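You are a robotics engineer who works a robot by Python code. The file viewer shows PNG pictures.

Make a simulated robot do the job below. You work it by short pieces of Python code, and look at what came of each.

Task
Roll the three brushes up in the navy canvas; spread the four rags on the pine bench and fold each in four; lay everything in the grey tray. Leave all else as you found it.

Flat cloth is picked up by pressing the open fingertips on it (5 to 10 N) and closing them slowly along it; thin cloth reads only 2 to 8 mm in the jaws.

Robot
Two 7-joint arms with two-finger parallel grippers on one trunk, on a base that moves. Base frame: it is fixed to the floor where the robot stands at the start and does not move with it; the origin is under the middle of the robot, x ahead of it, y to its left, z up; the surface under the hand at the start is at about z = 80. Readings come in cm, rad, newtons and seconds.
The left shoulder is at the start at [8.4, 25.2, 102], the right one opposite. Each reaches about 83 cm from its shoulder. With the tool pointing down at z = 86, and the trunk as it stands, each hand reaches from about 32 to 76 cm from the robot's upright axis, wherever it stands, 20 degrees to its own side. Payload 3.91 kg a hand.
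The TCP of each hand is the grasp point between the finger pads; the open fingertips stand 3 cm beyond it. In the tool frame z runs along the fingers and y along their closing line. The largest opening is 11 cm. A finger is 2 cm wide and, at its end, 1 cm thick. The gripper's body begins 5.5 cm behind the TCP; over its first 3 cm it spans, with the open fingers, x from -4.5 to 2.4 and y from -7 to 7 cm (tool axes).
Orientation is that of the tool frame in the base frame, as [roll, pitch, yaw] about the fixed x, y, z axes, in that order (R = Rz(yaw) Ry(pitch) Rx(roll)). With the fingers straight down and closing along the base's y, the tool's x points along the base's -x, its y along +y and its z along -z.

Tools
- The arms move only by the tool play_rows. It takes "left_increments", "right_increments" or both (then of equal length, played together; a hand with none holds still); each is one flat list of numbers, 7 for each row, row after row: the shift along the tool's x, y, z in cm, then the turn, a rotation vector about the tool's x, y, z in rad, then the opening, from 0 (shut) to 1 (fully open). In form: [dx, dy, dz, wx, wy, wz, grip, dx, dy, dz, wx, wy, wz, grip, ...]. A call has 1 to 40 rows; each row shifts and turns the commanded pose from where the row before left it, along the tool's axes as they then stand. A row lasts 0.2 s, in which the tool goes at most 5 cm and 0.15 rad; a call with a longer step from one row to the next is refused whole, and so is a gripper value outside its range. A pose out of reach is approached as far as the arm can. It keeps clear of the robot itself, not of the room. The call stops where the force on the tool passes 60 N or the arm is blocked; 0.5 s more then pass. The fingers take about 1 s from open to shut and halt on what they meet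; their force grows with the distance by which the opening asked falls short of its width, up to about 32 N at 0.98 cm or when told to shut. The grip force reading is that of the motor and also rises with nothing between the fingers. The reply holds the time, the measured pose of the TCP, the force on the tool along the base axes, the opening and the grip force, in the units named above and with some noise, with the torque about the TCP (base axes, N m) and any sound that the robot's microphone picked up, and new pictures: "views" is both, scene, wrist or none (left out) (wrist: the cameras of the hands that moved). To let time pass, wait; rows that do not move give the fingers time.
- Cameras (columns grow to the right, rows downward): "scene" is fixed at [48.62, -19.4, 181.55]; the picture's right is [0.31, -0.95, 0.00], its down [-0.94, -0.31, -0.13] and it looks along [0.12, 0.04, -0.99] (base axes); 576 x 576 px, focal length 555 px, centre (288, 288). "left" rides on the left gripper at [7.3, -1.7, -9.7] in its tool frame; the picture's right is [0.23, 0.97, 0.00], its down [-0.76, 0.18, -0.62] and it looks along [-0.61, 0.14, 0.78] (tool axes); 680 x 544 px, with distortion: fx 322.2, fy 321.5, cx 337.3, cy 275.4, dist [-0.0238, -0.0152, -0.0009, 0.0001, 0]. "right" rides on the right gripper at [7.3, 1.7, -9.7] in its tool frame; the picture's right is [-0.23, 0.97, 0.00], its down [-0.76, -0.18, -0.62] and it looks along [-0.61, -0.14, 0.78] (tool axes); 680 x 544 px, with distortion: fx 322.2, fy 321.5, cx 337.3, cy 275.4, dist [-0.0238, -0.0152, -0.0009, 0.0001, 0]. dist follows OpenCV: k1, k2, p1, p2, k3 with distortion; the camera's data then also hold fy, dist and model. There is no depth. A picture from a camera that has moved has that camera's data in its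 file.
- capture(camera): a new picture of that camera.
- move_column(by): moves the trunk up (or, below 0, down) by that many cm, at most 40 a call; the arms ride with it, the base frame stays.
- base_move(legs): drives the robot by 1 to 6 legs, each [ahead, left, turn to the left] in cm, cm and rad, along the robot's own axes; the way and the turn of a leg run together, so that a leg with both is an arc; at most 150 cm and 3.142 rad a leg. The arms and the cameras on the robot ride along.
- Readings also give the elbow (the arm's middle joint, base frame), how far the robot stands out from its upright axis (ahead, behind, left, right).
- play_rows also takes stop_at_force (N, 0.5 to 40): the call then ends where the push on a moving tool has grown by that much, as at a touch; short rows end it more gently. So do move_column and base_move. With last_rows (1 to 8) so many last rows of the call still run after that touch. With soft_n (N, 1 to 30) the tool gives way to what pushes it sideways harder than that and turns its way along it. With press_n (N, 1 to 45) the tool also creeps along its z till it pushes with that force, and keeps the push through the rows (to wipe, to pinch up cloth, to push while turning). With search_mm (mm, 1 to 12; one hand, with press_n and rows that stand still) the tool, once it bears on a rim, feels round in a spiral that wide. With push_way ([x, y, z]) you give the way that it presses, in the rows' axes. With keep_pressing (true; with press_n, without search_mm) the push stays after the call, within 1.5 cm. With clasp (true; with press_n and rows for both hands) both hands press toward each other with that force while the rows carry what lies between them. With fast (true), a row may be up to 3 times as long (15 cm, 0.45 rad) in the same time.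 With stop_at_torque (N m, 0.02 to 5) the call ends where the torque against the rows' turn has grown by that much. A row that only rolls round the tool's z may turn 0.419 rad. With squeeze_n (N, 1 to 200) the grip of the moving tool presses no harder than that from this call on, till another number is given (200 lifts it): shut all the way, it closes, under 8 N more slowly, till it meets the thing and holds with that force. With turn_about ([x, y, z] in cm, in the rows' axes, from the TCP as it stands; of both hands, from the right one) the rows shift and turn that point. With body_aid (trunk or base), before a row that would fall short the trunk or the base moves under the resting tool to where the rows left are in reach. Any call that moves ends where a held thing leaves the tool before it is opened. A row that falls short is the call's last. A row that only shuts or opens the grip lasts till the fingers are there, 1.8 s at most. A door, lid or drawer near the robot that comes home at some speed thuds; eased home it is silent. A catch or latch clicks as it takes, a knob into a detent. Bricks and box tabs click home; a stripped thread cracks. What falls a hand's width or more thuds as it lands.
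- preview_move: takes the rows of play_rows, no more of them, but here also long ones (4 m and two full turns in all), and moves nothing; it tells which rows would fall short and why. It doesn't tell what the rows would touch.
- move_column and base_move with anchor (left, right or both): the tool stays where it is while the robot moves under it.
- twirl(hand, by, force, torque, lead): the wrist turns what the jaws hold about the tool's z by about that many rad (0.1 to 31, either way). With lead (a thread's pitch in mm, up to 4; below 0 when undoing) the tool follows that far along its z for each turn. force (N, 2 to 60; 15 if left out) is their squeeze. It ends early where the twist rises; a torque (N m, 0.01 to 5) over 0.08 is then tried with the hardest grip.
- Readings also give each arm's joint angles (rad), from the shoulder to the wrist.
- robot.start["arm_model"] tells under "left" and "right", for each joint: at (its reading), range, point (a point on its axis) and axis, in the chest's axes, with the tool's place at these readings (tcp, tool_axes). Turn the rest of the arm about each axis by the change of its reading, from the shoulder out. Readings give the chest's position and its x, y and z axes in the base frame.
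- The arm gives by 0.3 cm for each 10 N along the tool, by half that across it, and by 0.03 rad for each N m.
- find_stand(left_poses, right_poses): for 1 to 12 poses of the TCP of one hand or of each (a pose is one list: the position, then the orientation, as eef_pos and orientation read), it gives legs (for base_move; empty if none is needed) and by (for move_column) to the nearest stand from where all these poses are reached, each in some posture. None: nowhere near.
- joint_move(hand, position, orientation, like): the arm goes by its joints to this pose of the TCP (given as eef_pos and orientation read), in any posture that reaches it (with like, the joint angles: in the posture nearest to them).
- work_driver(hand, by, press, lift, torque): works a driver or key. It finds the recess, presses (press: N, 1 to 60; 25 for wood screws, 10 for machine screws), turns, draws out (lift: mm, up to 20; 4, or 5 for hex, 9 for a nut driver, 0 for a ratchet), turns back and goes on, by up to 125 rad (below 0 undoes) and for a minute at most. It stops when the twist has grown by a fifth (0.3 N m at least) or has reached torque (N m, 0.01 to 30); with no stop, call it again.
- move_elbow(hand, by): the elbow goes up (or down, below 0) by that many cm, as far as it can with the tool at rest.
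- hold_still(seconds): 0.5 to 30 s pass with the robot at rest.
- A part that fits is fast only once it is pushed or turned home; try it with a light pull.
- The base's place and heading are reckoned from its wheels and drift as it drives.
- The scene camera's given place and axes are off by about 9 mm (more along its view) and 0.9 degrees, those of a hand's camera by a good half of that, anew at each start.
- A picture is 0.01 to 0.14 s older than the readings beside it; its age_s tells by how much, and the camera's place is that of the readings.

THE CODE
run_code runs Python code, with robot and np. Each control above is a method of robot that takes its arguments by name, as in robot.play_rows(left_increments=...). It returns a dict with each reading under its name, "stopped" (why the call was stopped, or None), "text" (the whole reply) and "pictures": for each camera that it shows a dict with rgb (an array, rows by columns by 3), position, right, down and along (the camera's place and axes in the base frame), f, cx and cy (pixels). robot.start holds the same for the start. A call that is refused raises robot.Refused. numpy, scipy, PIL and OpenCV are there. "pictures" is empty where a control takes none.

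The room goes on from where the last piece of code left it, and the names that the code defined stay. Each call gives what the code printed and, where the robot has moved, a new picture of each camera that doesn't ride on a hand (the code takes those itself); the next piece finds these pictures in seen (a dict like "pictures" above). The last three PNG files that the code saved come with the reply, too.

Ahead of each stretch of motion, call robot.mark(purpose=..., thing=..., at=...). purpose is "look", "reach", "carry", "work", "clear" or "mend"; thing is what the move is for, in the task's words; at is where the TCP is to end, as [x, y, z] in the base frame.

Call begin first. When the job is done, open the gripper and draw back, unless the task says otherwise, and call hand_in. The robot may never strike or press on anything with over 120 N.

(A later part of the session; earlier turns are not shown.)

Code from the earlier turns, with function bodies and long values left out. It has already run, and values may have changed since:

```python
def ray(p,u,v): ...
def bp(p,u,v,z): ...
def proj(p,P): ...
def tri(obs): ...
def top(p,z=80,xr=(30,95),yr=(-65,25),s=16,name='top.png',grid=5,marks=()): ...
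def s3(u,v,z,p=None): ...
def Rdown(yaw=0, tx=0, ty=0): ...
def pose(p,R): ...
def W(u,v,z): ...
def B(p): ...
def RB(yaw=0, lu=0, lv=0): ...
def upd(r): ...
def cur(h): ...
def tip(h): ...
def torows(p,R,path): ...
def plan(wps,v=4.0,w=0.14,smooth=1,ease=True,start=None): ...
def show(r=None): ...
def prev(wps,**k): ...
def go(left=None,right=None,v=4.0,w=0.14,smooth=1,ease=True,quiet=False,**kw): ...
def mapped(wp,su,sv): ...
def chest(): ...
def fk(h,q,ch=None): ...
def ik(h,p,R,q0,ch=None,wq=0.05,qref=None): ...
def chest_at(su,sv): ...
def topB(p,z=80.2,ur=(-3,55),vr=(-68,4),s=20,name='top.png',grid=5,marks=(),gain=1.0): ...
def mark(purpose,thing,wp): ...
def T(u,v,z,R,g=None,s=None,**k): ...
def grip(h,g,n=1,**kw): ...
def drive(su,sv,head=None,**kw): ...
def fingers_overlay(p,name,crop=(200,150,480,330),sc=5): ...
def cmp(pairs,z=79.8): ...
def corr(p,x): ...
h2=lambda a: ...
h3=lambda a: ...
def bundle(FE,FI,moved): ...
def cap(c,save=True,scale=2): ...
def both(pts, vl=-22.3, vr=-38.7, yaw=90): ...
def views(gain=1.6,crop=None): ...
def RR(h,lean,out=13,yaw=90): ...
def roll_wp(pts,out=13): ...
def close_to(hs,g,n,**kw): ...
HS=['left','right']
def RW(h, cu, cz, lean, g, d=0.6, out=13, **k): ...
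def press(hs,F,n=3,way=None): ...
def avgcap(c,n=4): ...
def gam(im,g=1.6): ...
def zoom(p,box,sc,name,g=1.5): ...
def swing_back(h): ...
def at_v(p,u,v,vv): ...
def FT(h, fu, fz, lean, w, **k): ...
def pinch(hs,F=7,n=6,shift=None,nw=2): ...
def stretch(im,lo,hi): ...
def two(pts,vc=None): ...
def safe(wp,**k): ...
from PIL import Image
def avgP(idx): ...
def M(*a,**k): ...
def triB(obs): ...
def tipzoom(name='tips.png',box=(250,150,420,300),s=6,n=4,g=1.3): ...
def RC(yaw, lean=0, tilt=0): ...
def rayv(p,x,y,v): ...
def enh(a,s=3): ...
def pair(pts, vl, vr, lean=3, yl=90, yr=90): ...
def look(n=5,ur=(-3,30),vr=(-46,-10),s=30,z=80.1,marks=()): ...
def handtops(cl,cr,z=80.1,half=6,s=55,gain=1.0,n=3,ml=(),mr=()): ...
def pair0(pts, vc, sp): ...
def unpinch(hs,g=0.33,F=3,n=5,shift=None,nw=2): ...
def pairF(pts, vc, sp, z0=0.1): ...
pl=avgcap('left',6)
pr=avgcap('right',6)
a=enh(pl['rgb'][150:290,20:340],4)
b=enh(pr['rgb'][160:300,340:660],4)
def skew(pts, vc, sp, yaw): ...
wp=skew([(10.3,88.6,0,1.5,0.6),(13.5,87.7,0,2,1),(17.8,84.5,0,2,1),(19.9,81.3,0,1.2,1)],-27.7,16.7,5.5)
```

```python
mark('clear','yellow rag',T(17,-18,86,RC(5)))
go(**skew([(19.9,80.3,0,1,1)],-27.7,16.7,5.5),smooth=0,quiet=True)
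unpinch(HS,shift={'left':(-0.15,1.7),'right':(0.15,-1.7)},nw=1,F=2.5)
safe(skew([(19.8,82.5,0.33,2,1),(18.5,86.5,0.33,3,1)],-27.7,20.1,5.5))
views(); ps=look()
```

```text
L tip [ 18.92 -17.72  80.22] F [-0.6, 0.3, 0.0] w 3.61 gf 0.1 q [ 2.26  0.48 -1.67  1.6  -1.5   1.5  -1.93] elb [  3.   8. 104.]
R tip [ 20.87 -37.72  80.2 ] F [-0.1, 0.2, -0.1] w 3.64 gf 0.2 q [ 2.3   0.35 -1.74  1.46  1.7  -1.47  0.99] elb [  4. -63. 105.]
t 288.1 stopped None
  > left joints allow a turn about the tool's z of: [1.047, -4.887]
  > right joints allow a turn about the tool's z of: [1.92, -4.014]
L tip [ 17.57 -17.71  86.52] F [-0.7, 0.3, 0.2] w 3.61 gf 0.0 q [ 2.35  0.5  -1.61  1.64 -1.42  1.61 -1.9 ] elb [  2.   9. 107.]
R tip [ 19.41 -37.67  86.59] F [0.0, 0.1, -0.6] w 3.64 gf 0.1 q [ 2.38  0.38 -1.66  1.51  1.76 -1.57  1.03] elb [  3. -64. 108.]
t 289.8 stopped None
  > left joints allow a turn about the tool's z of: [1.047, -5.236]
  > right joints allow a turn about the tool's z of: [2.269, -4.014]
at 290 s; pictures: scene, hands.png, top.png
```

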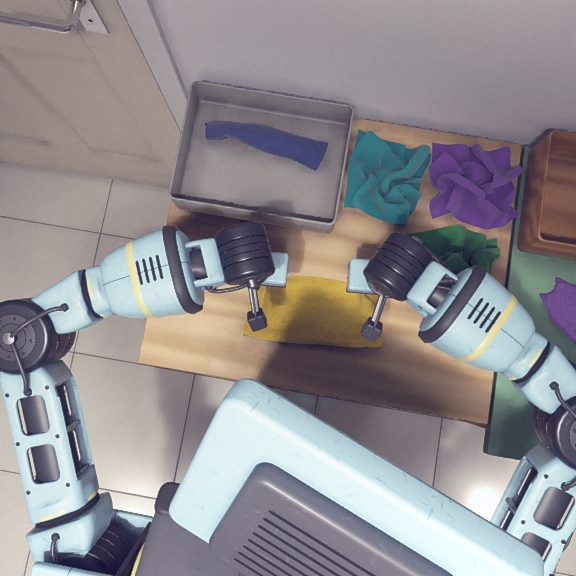

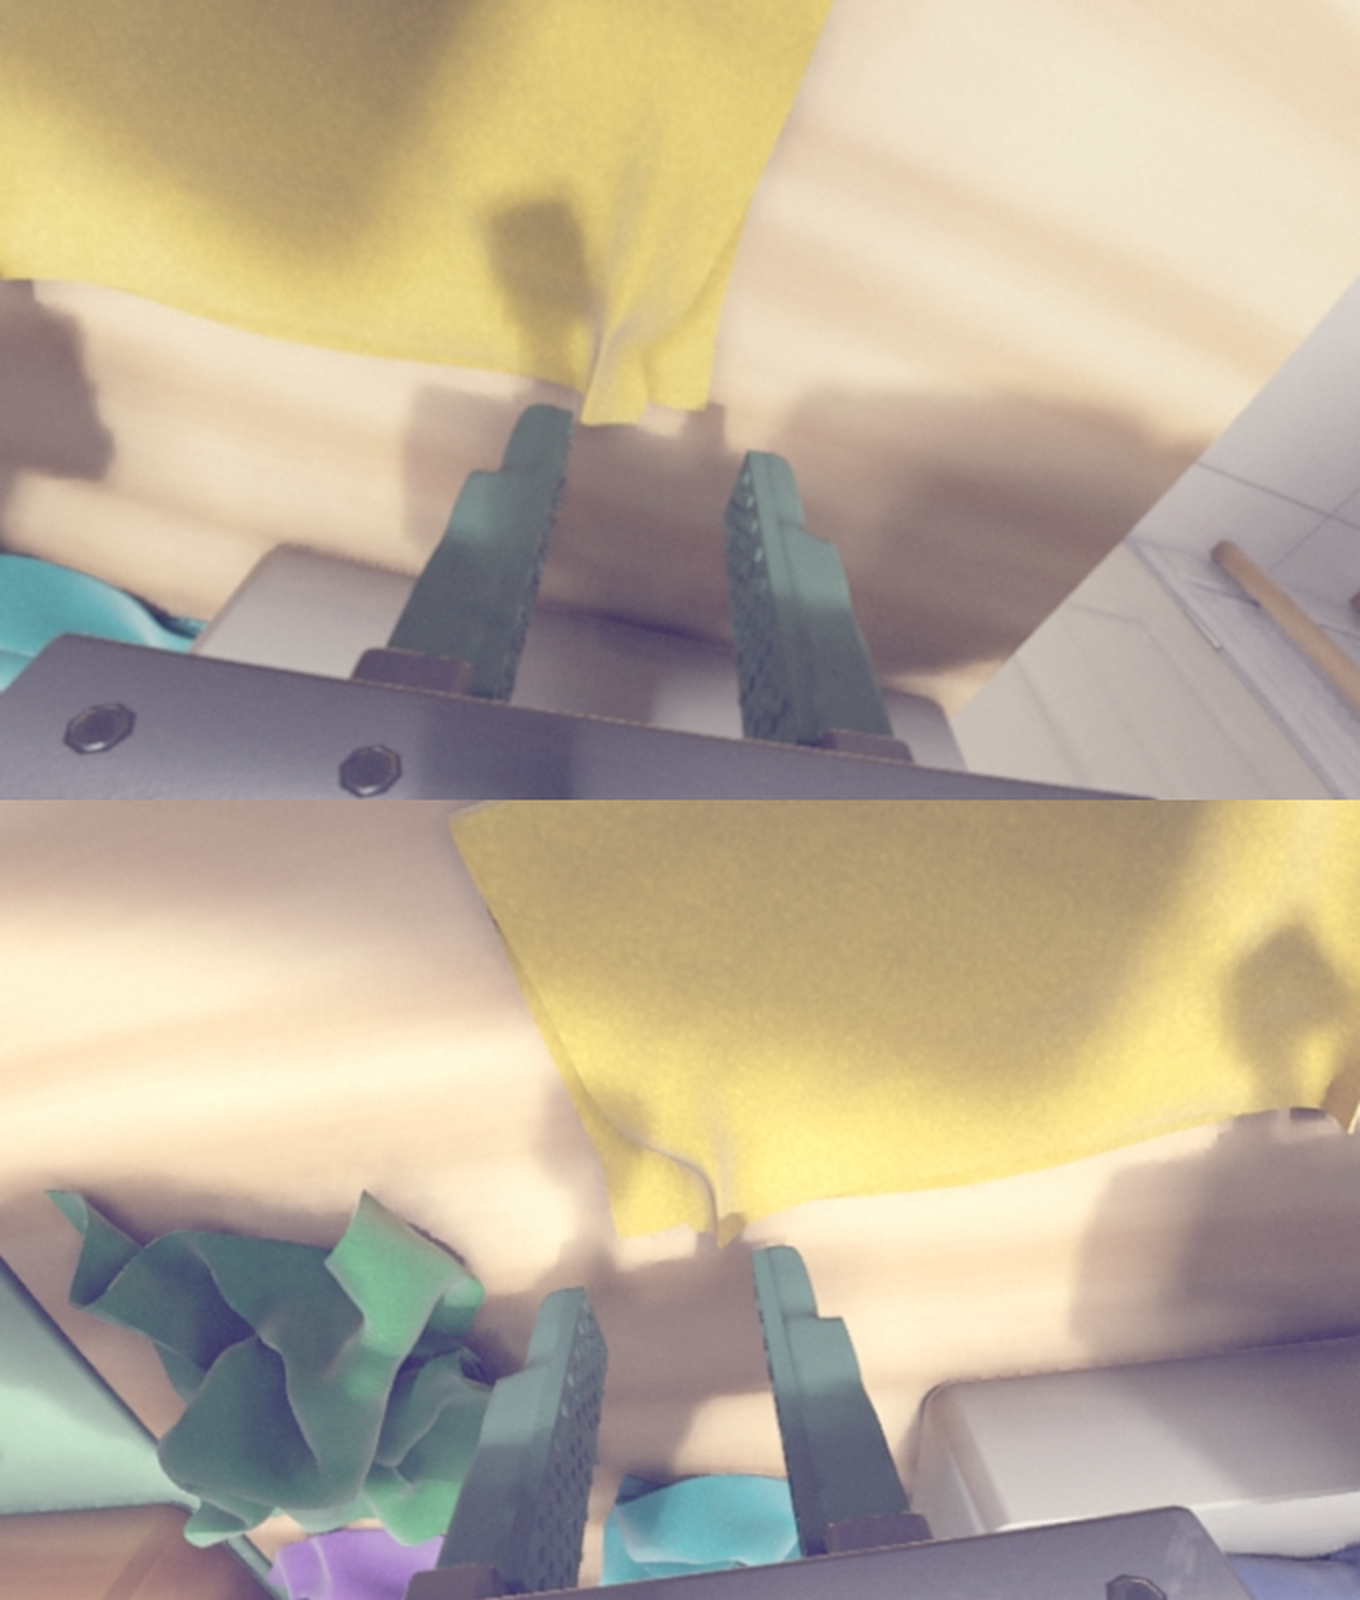

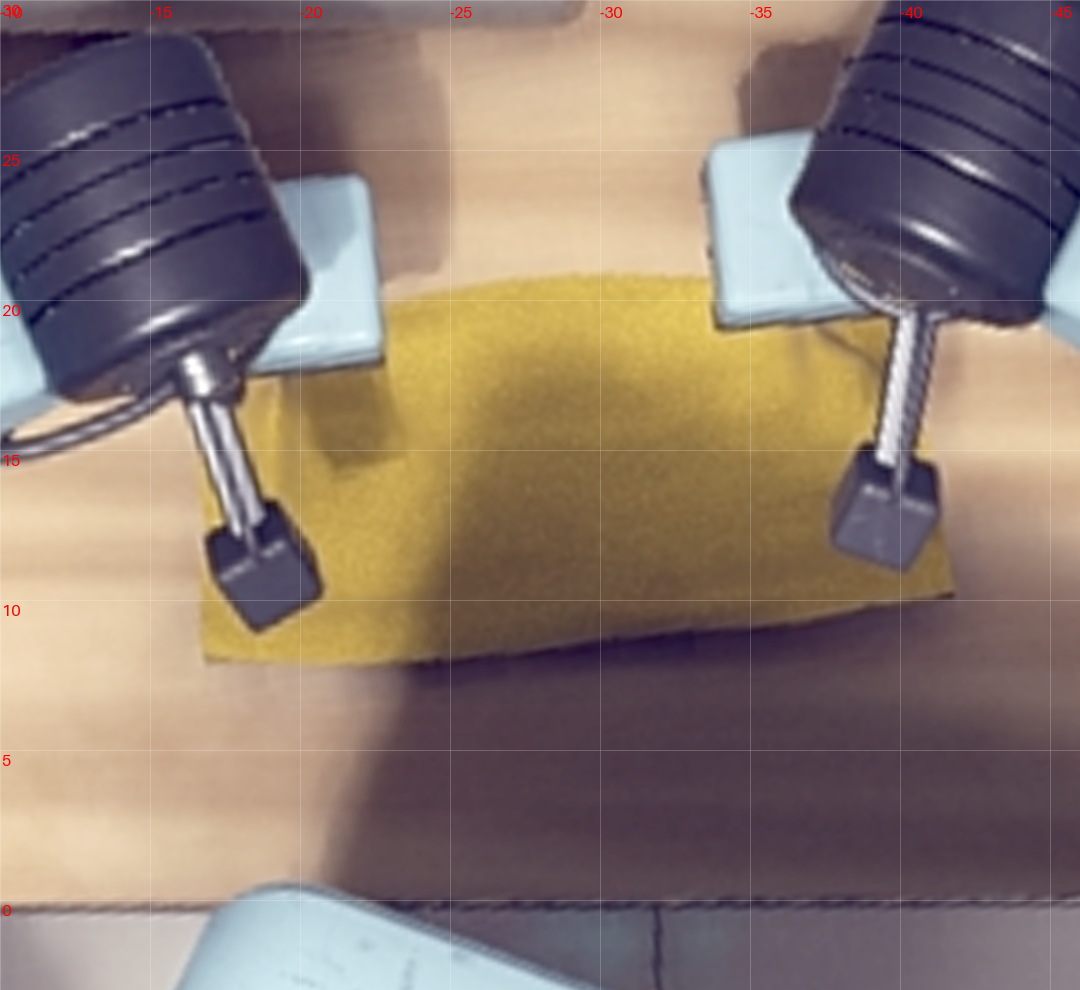

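```python
gl=T(14.6,-28.5,80.6,RC(5),g=0.36,s=2)
mark('reach','yellow rag',gl)
safe({'left':[T(15.2,-26.5,85.5,RC(5),g=0.36),T(14.6,-28.5,83,RC(5),g=0.36),gl],
      'right':[T(17,-49,91,RC(0),g=0.33),T(15.5,-54,92,RC(0),g=0.33),T(15,-56,92,RC(0),g=0.33)]})
pinch(['left'],F=9,n=7,nw=3,shift={'left':(0.001,0.002)})
tipzoom(box=(160,100,500,330),s=3); ps=look(vr=(-64,-10),s=22,ur=(-3,37))
```

```text
L tip [ 14.46 -28.49  80.6 ] F [-0.7, 0.4, 0.3] w 3.9 gf 0.1 q [ 2.27  0.24 -1.66  1.6  -1.48  1.5  -1.72] elb [  5.   1. 104.]
R tip [ 15.06 -56.    92.03] F [-0.2, -0.1, -0.4] w 3.64 gf 0.0 q [ 2.53  0.88 -1.66  1.79  1.82 -1.7   0.92] elb [ -6. -78. 110.]
t 292.3 stopped None
  > left joints allow a turn about the tool's z of: [1.222, -4.712]
  > right joints allow a turn about the tool's z of: [2.094, -3.84]
L tip [ 14.5  -28.52  79.85] F [-0.7, 1.2, 8.0] w 0.24 gf 9.4 q [ 2.25  0.24 -1.66  1.59 -1.5   1.49 -1.72] elb [  5.   1. 104.]
R tip [ 14.97 -55.99  92.09] F [-0.2, -0.1, -0.4] w 3.64 gf 0.1 q [ 2.53  0.88 -1.66  1.79  1.82 -1.7   0.92] elb [ -6. -78. 110.]
t 300.1 stopped None
  > left joints allow a turn about the tool's z of: [1.222, -4.712]
at 300 s; pictures: scene, tips.png, top.png
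```

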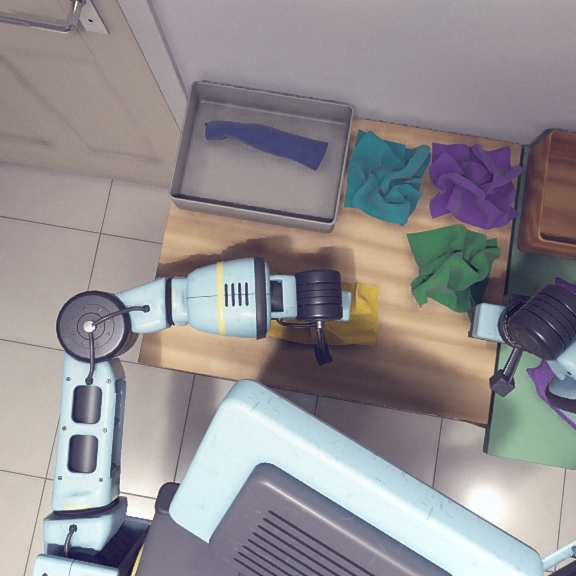

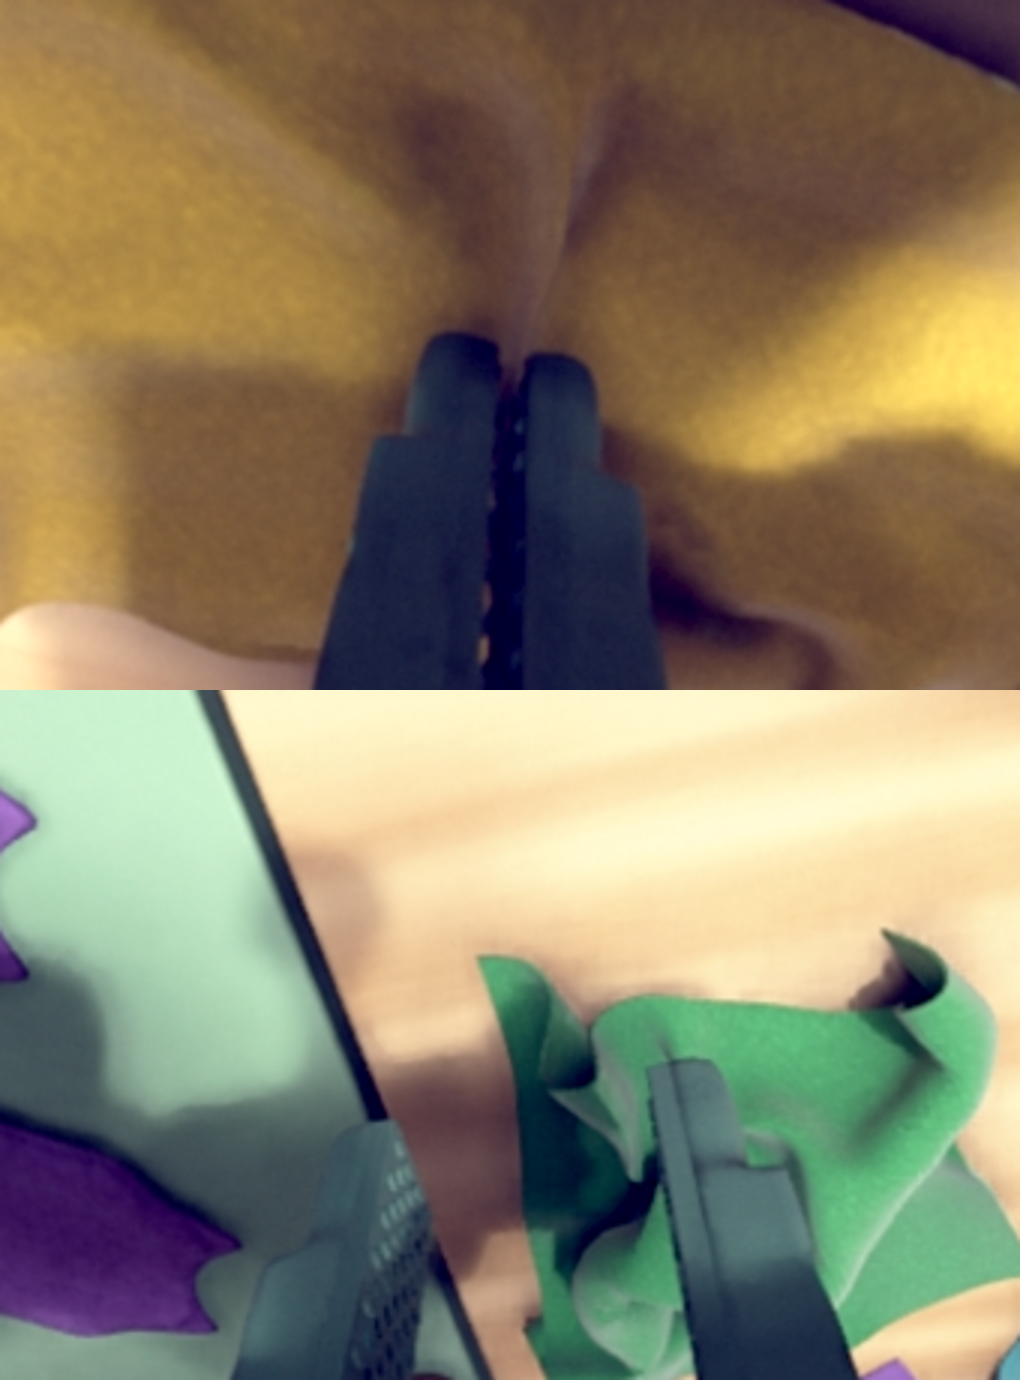

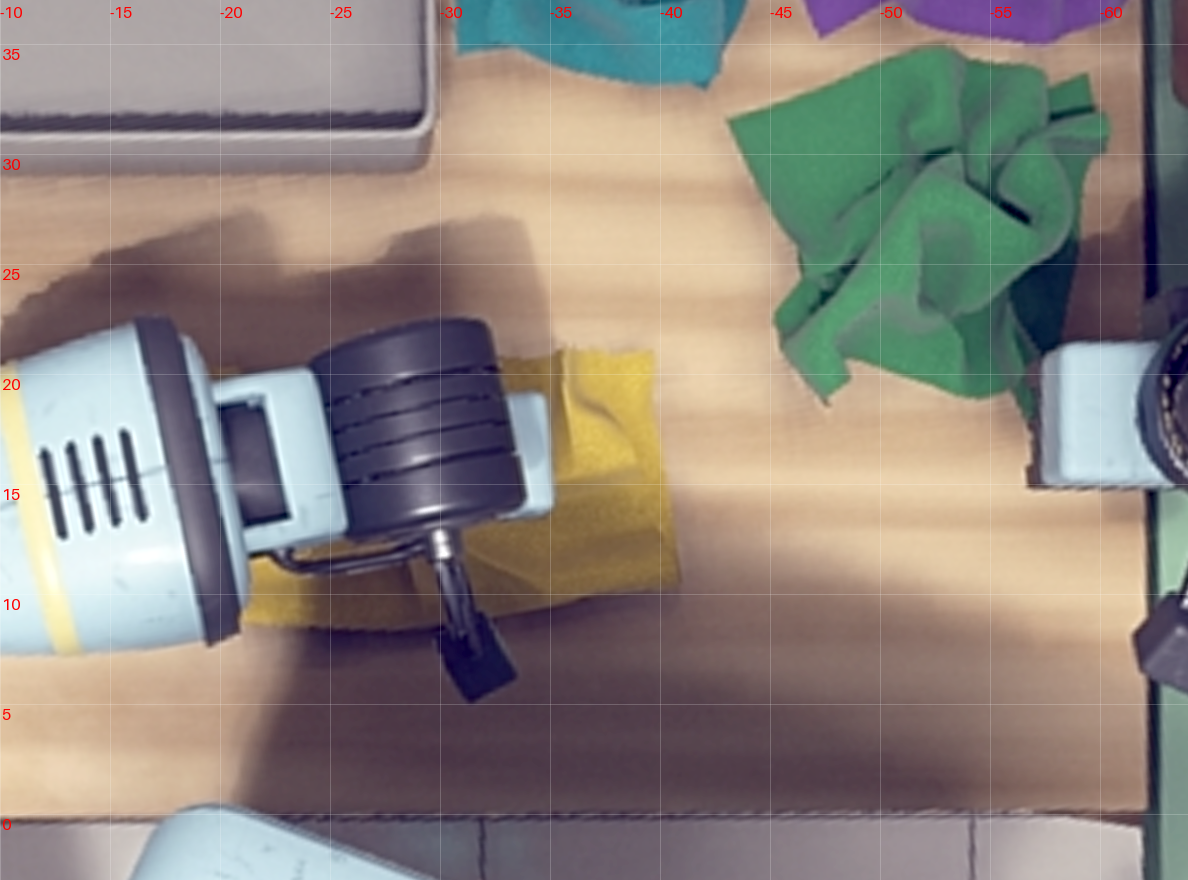

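```python
pl=avgcap('left',6); pr=avgcap('right',6)
enh(pl['rgb'][:400],2).save('l.png')
topB(pl,80.2,(5,25),(-44,-13),42,'tl.png',gain=1.3,grid=2,marks=[(18.8,-15.5),(19.24,-21.9),(20.5,-28.9),(20.64,-34.7),(21.2,-39.9)])
enh(pr['rgb'][0:300,440:680],4).save('r.png')
```

```text
at 300 s; pictures: l.png, tl.png, r.png
```

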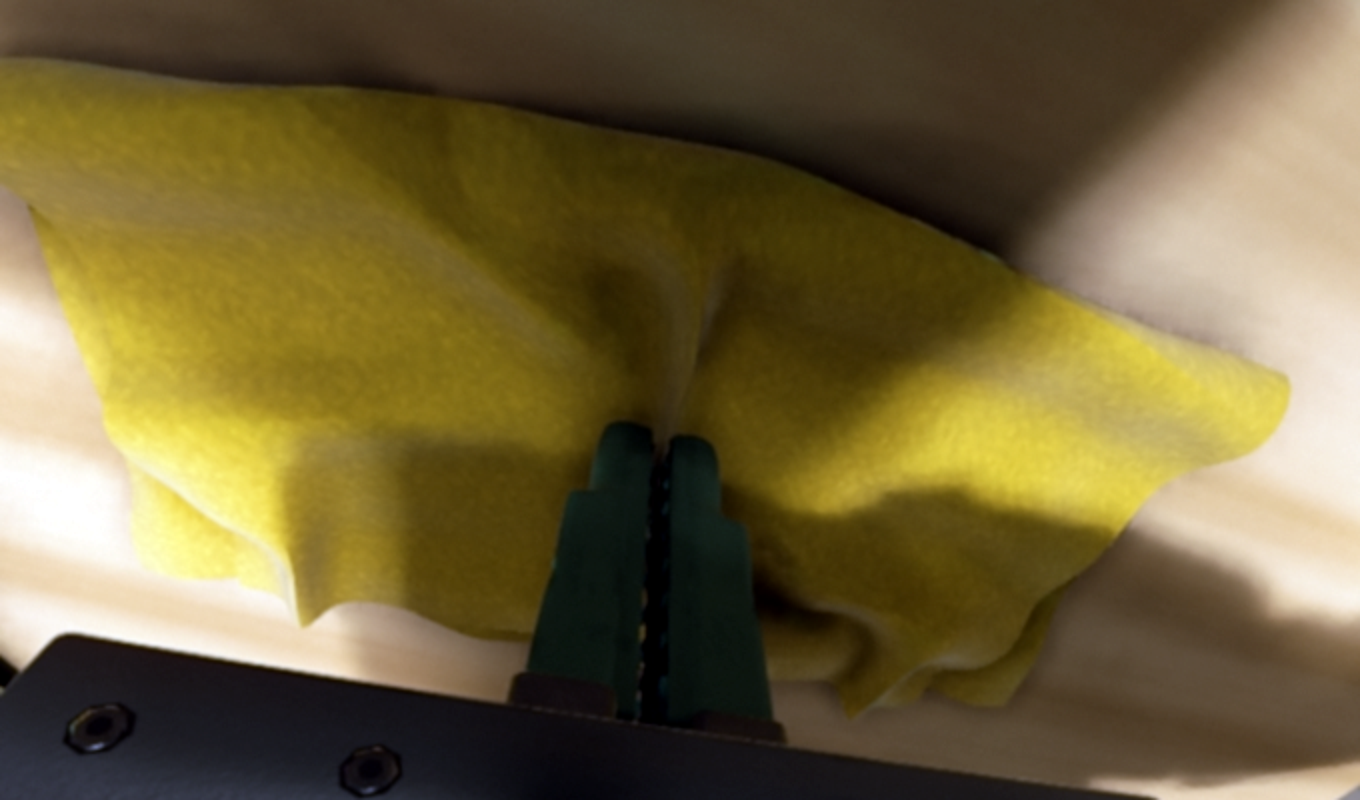

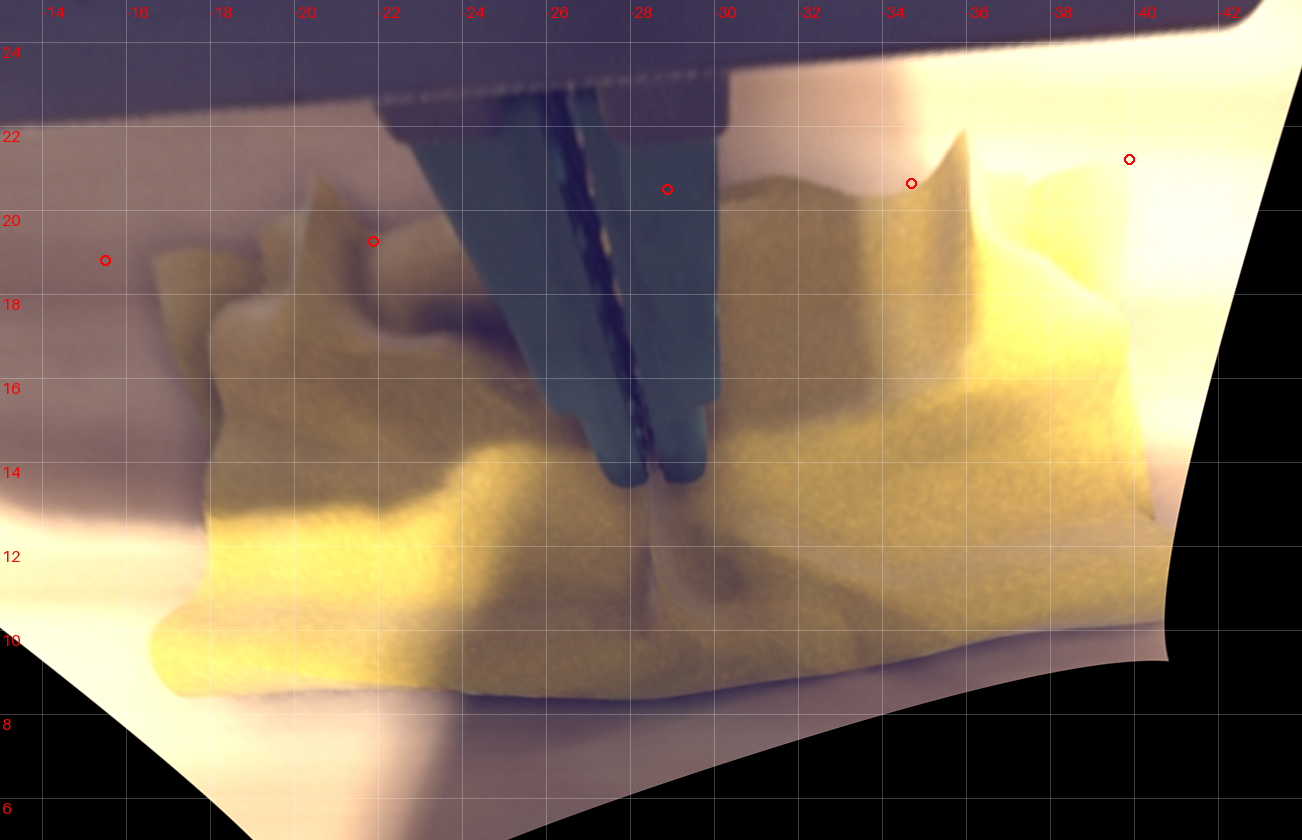

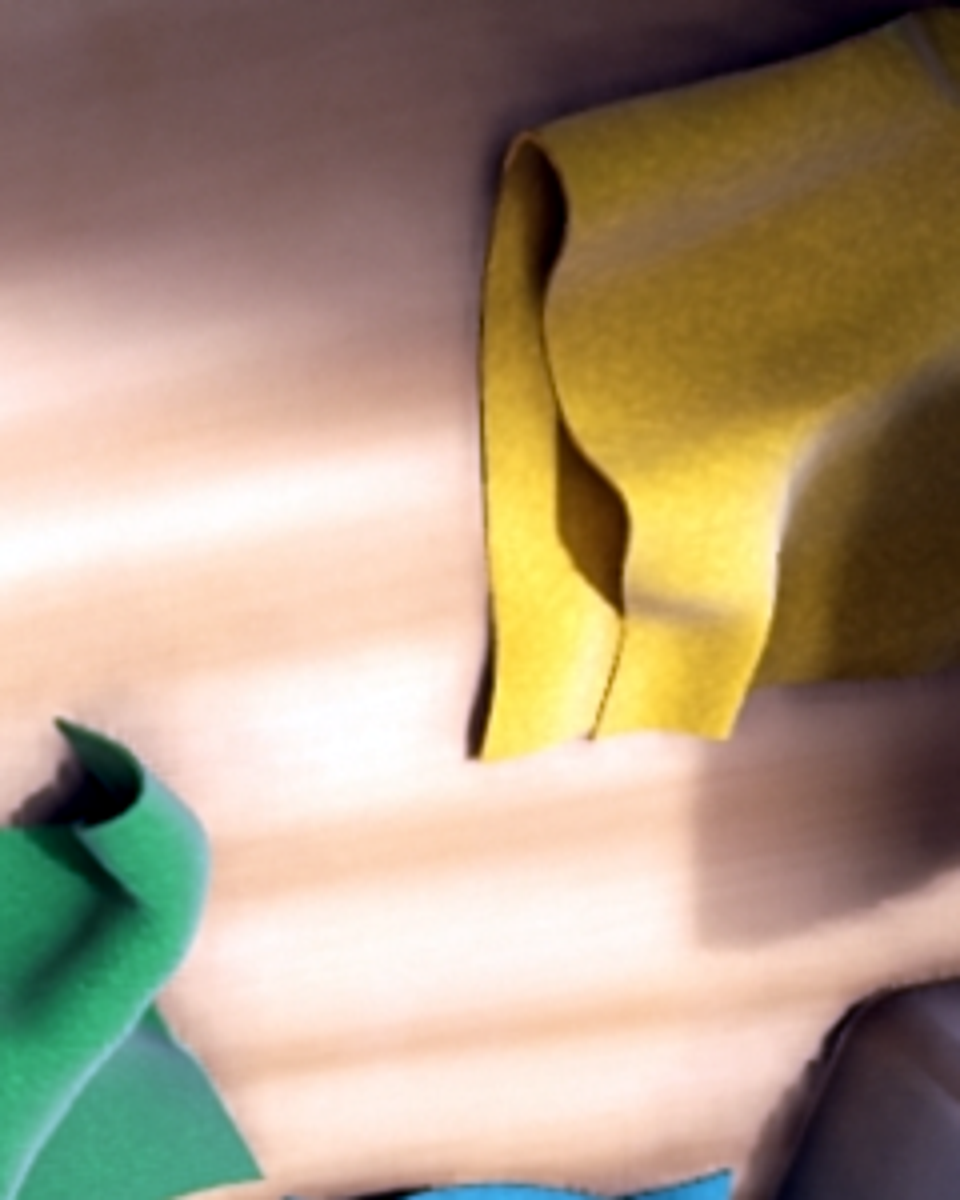

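```python
mark('work','yellow rag',T(14.6,-28.5,94,RC(5)))
go(left=[T(14.5,-28.5,84.3,RC(5),g=0,s=1.5)])
pl=avgcap('left',4); pr=avgcap('right',4)
enh(pl['rgb'][:400],2).save('l.png')
enh(pr['rgb'][0:300,440:680],4).save('r.png')
ps=look()
```

```text
L tip [ 14.5  -28.45  83.97] F [-0.3, 0.4, 0.0] w 0.23 gf 9.0 q [ 2.31  0.24 -1.61  1.58 -1.44  1.56 -1.72] elb [  5.   1. 106.]
R tip [ 15.01 -55.99  92.07] F [-0.1, 0.0, -0.2] w 3.64 gf 0.0 q [ 2.53  0.88 -1.66  1.79  1.82 -1.7   0.92] elb [ -6. -78. 110.]
t 301.5 stopped None
  > left joints allow a turn about the tool's z of: [1.222, -5.061]
at 302 s; pictures: scene, l.png, r.png, top.png
```

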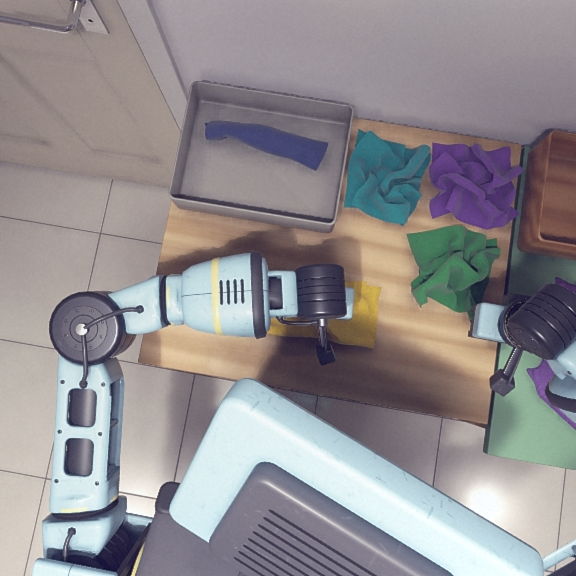

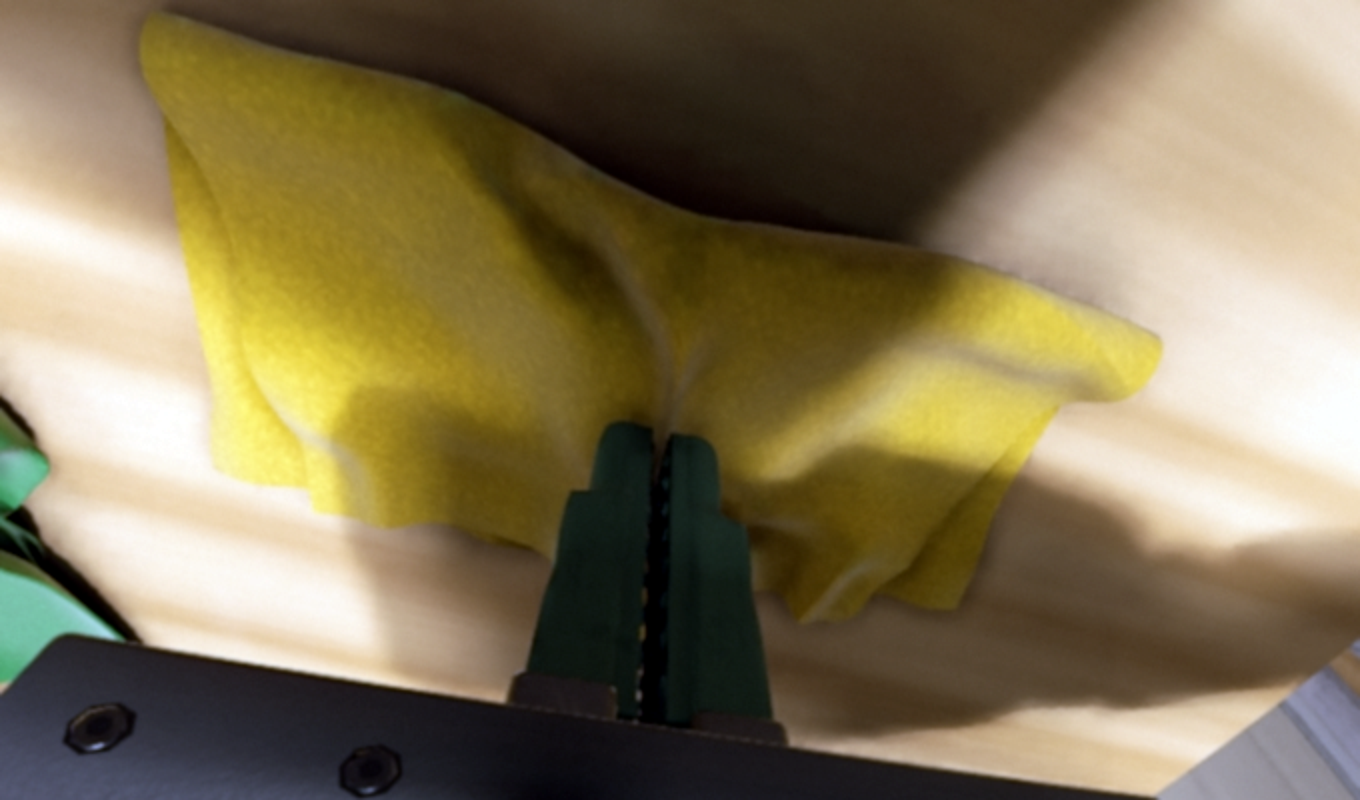

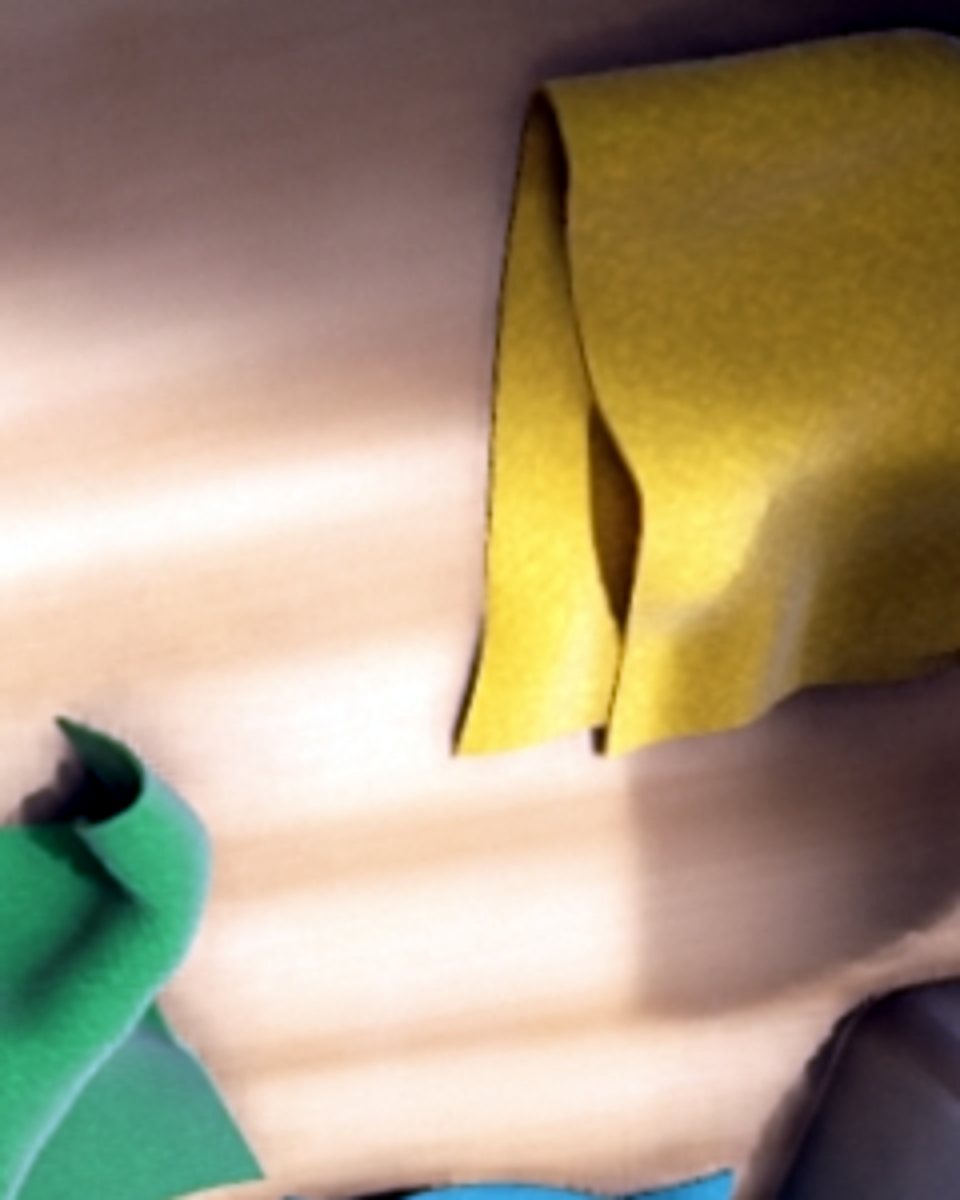

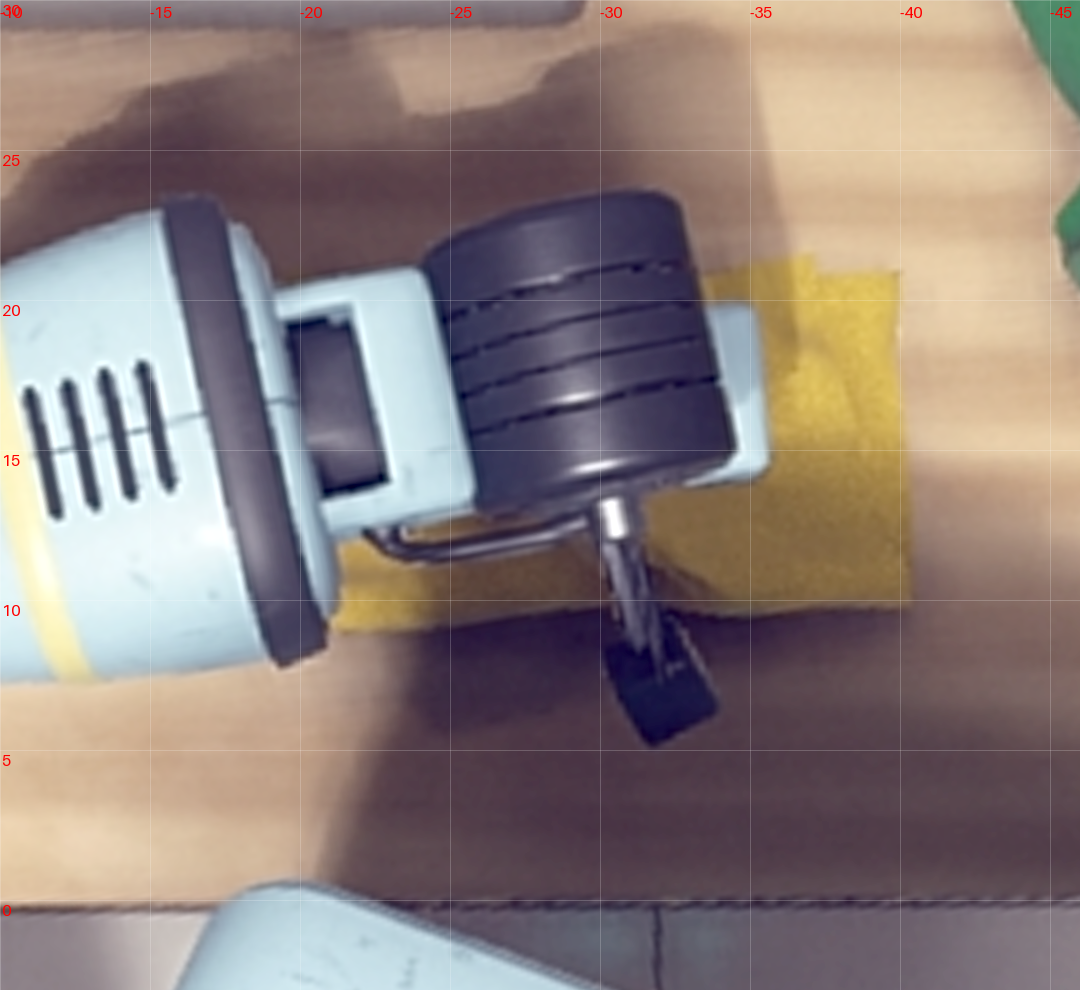

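```python
mark('mend','yellow rag',T(13.5,-28.5,80.2,RC(5)))
go(left=[T(13.9,-28.5,82,RC(5),g=0,s=1.5),T(13.4,-28.55,80.3,RC(5),g=0,s=1.2)],quiet=True)
unpinch(['left'],g=0.55,F=4,n=6,nw=3,shift={'left':(0.02,-0.25)})
go(left=[T(13.6,-28.6,82.5,RC(5),g=0.55,s=2),T(17,-28.3,85.5,RC(5,-8),g=0.33)],quiet=True)
pl=avgcap('left',4); pr=avgcap('right',4)
enh(pl['rgb'][:400],2).save('l.png')
topB(pl,80.2,(5,25),(-44,-13),42,'tl.png',gain=1.0,grid=2)
ps=look()
```

```text
L tip [ 13.46 -28.8   79.88] F [-1.1, 1.7, 4.7] w 6.01 gf 0.1 q [ 2.25  0.24 -1.65  1.63 -1.51  1.5  -1.67] elb [  5.   1. 104.]
R tip [ 15.   -55.98  92.07] F [-0.2, -0.1, -0.4] w 3.64 gf 0.0 q [ 2.53  0.88 -1.66  1.79  1.82 -1.7   0.92] elb [ -6. -78. 110.]
t 305.2 stopped None
  > left joints allow a turn about the tool's z of: [1.222, -4.712]
at 307 s; pictures: scene, l.png, tl.png, top.png
```

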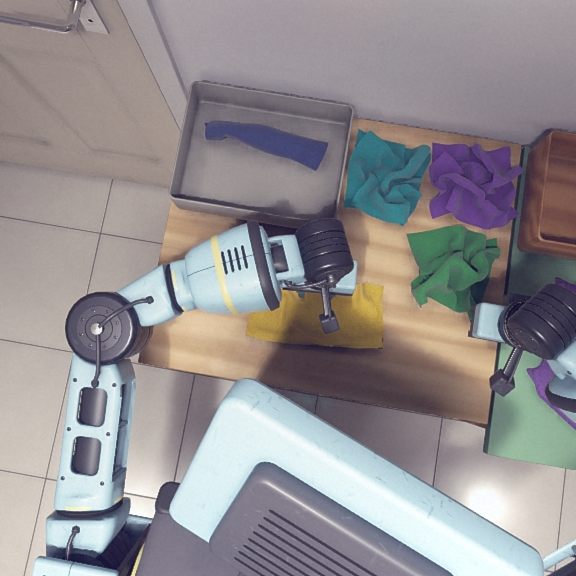

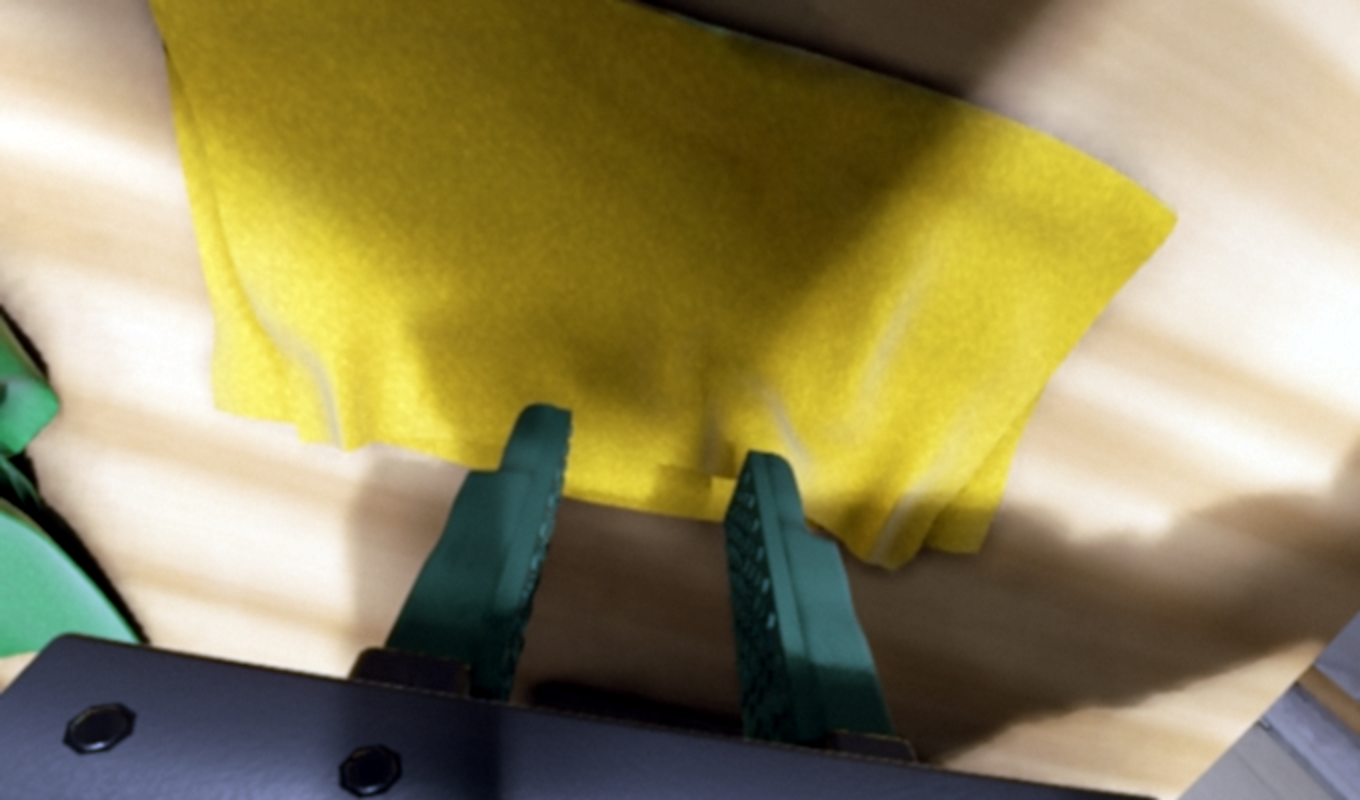

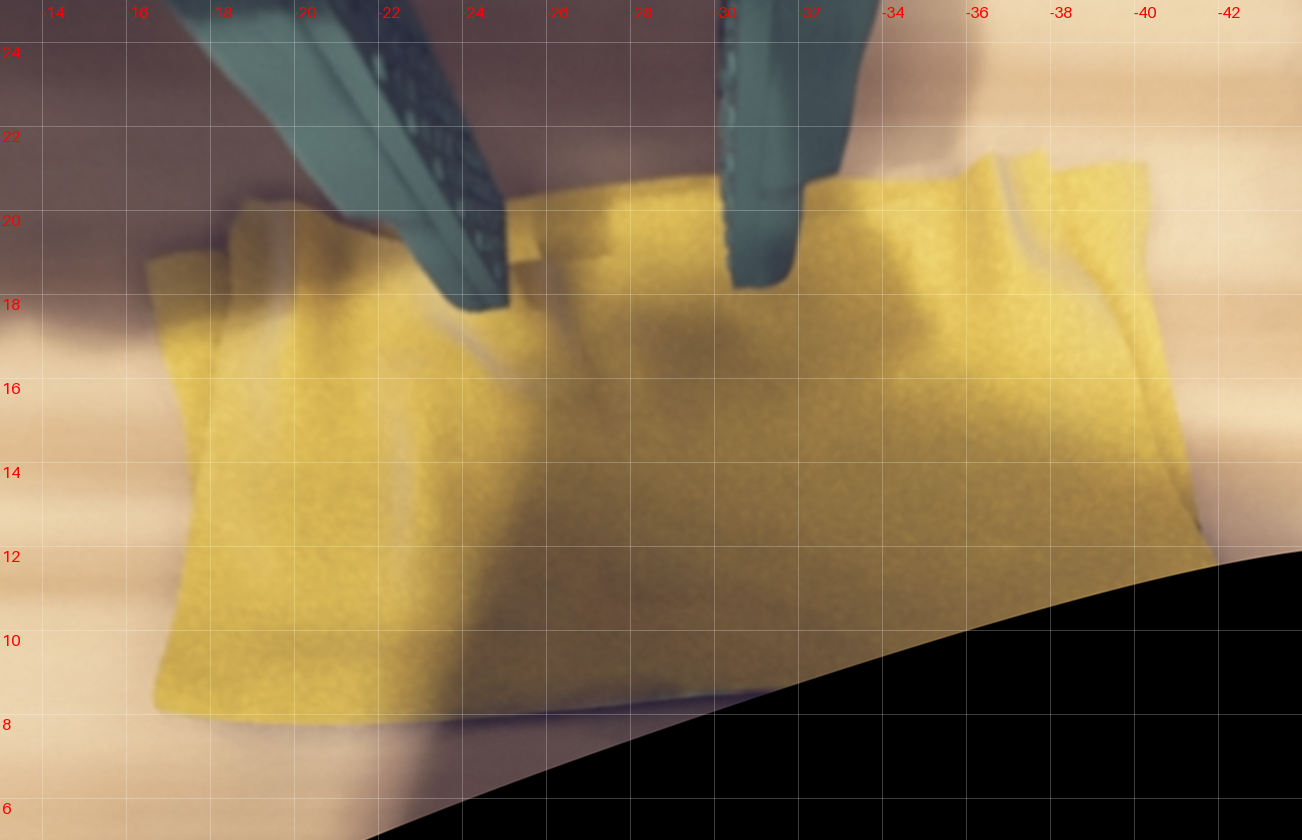

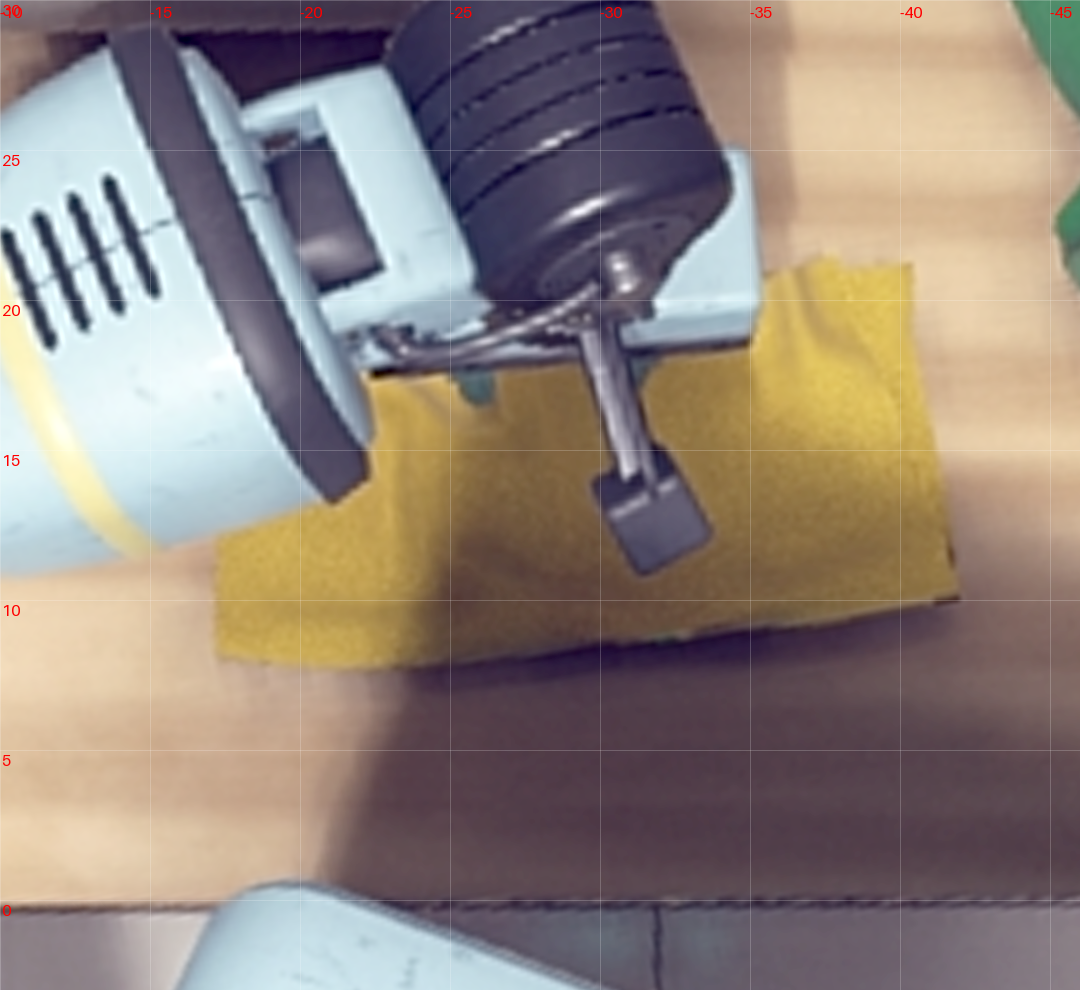

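```python
RL=RC(5,-10); RRt=RC(5,16)
gl=T(20.0,-28.4,80.6,RL,g=0.33,s=1.5); gr=T(9.1,-29.45,80.7,RRt,g=0.33,s=1.5)
wp={'left':[T(20.3,-28.4,84.5,RL,g=0.33),T(20.2,-28.4,83,RL,g=0.33),gl],'right':[T(9,-40,88,RC(5,14),g=0.33),T(8.6,-30,84,RRt,g=0.33),gr]}
print(prev(wp))
def spine(pts,u0,half=5.45,yaw=5,ll=-10,lr=16,g=0):
    L=[];R=[]; a=np.radians(yaw)
    for v,z,s in pts:
        L.append(T(u0+half*np.cos(a),v+half*np.sin(a),z,RC(yaw,ll),g=g,s=s)); R.append(T(u0-half*np.cos(a),v-half*np.sin(a),z+0.1,RC(yaw,lr),g=g,s=s))
    return {'left':L,'right':R}
w2=spine([(-29,87,2),(-31,94,2),(-28,92,2),(-21,84.5,2),(-17,81,1.5)],14.55)
print(prev({h:wp[h]+w2[h] for h in HS}))
```

```text
every row is in reach
every row is in reach
at 307 s; pictures: scene
```

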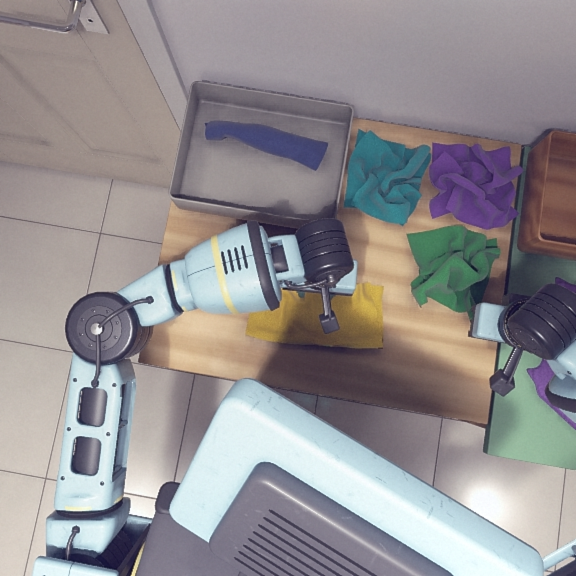

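```python
RL=RC(5,-12); RRt=RC(5,20)
gl=T(19.95,-28.4,80.6,RL,g=0.33,s=1.5); gr=T(9.15,-29.45,80.8,RRt,g=0.33,s=1.5)
wp={'left':[T(20.6,-28.4,84.5,RL,g=0.33),T(20.4,-28.4,83,RL,g=0.33),gl],'right':[T(8.5,-40,88,RC(5,17),g=0.33),T(8.2,-30,84,RRt,g=0.33),gr]}
mark('reach','yellow rag',gl)
safe(wp)
views();
```

```text
L tip [ 19.94 -28.42  80.67] F [-0.7, 0.2, 0.3] w 3.65 gf 0.1 q [ 2.2   0.1  -1.6   1.1  -1.36  1.66 -2.05] elb [  5.  -4. 102.]
R tip [  9.11 -29.35  80.84] F [-0.2, 0.0, 0.2] w 3.64 gf 0.1 q [ 2.38  0.25 -1.76  2.03  1.34 -1.41  1.74] elb [  5. -60. 108.]
t 310.0 stopped None
  > left joints allow a turn about the tool's z of: [0.873, -5.411]
  > right joints allow a turn about the tool's z of: [1.396, -4.712]
at 310 s; pictures: scene, hands.png
```

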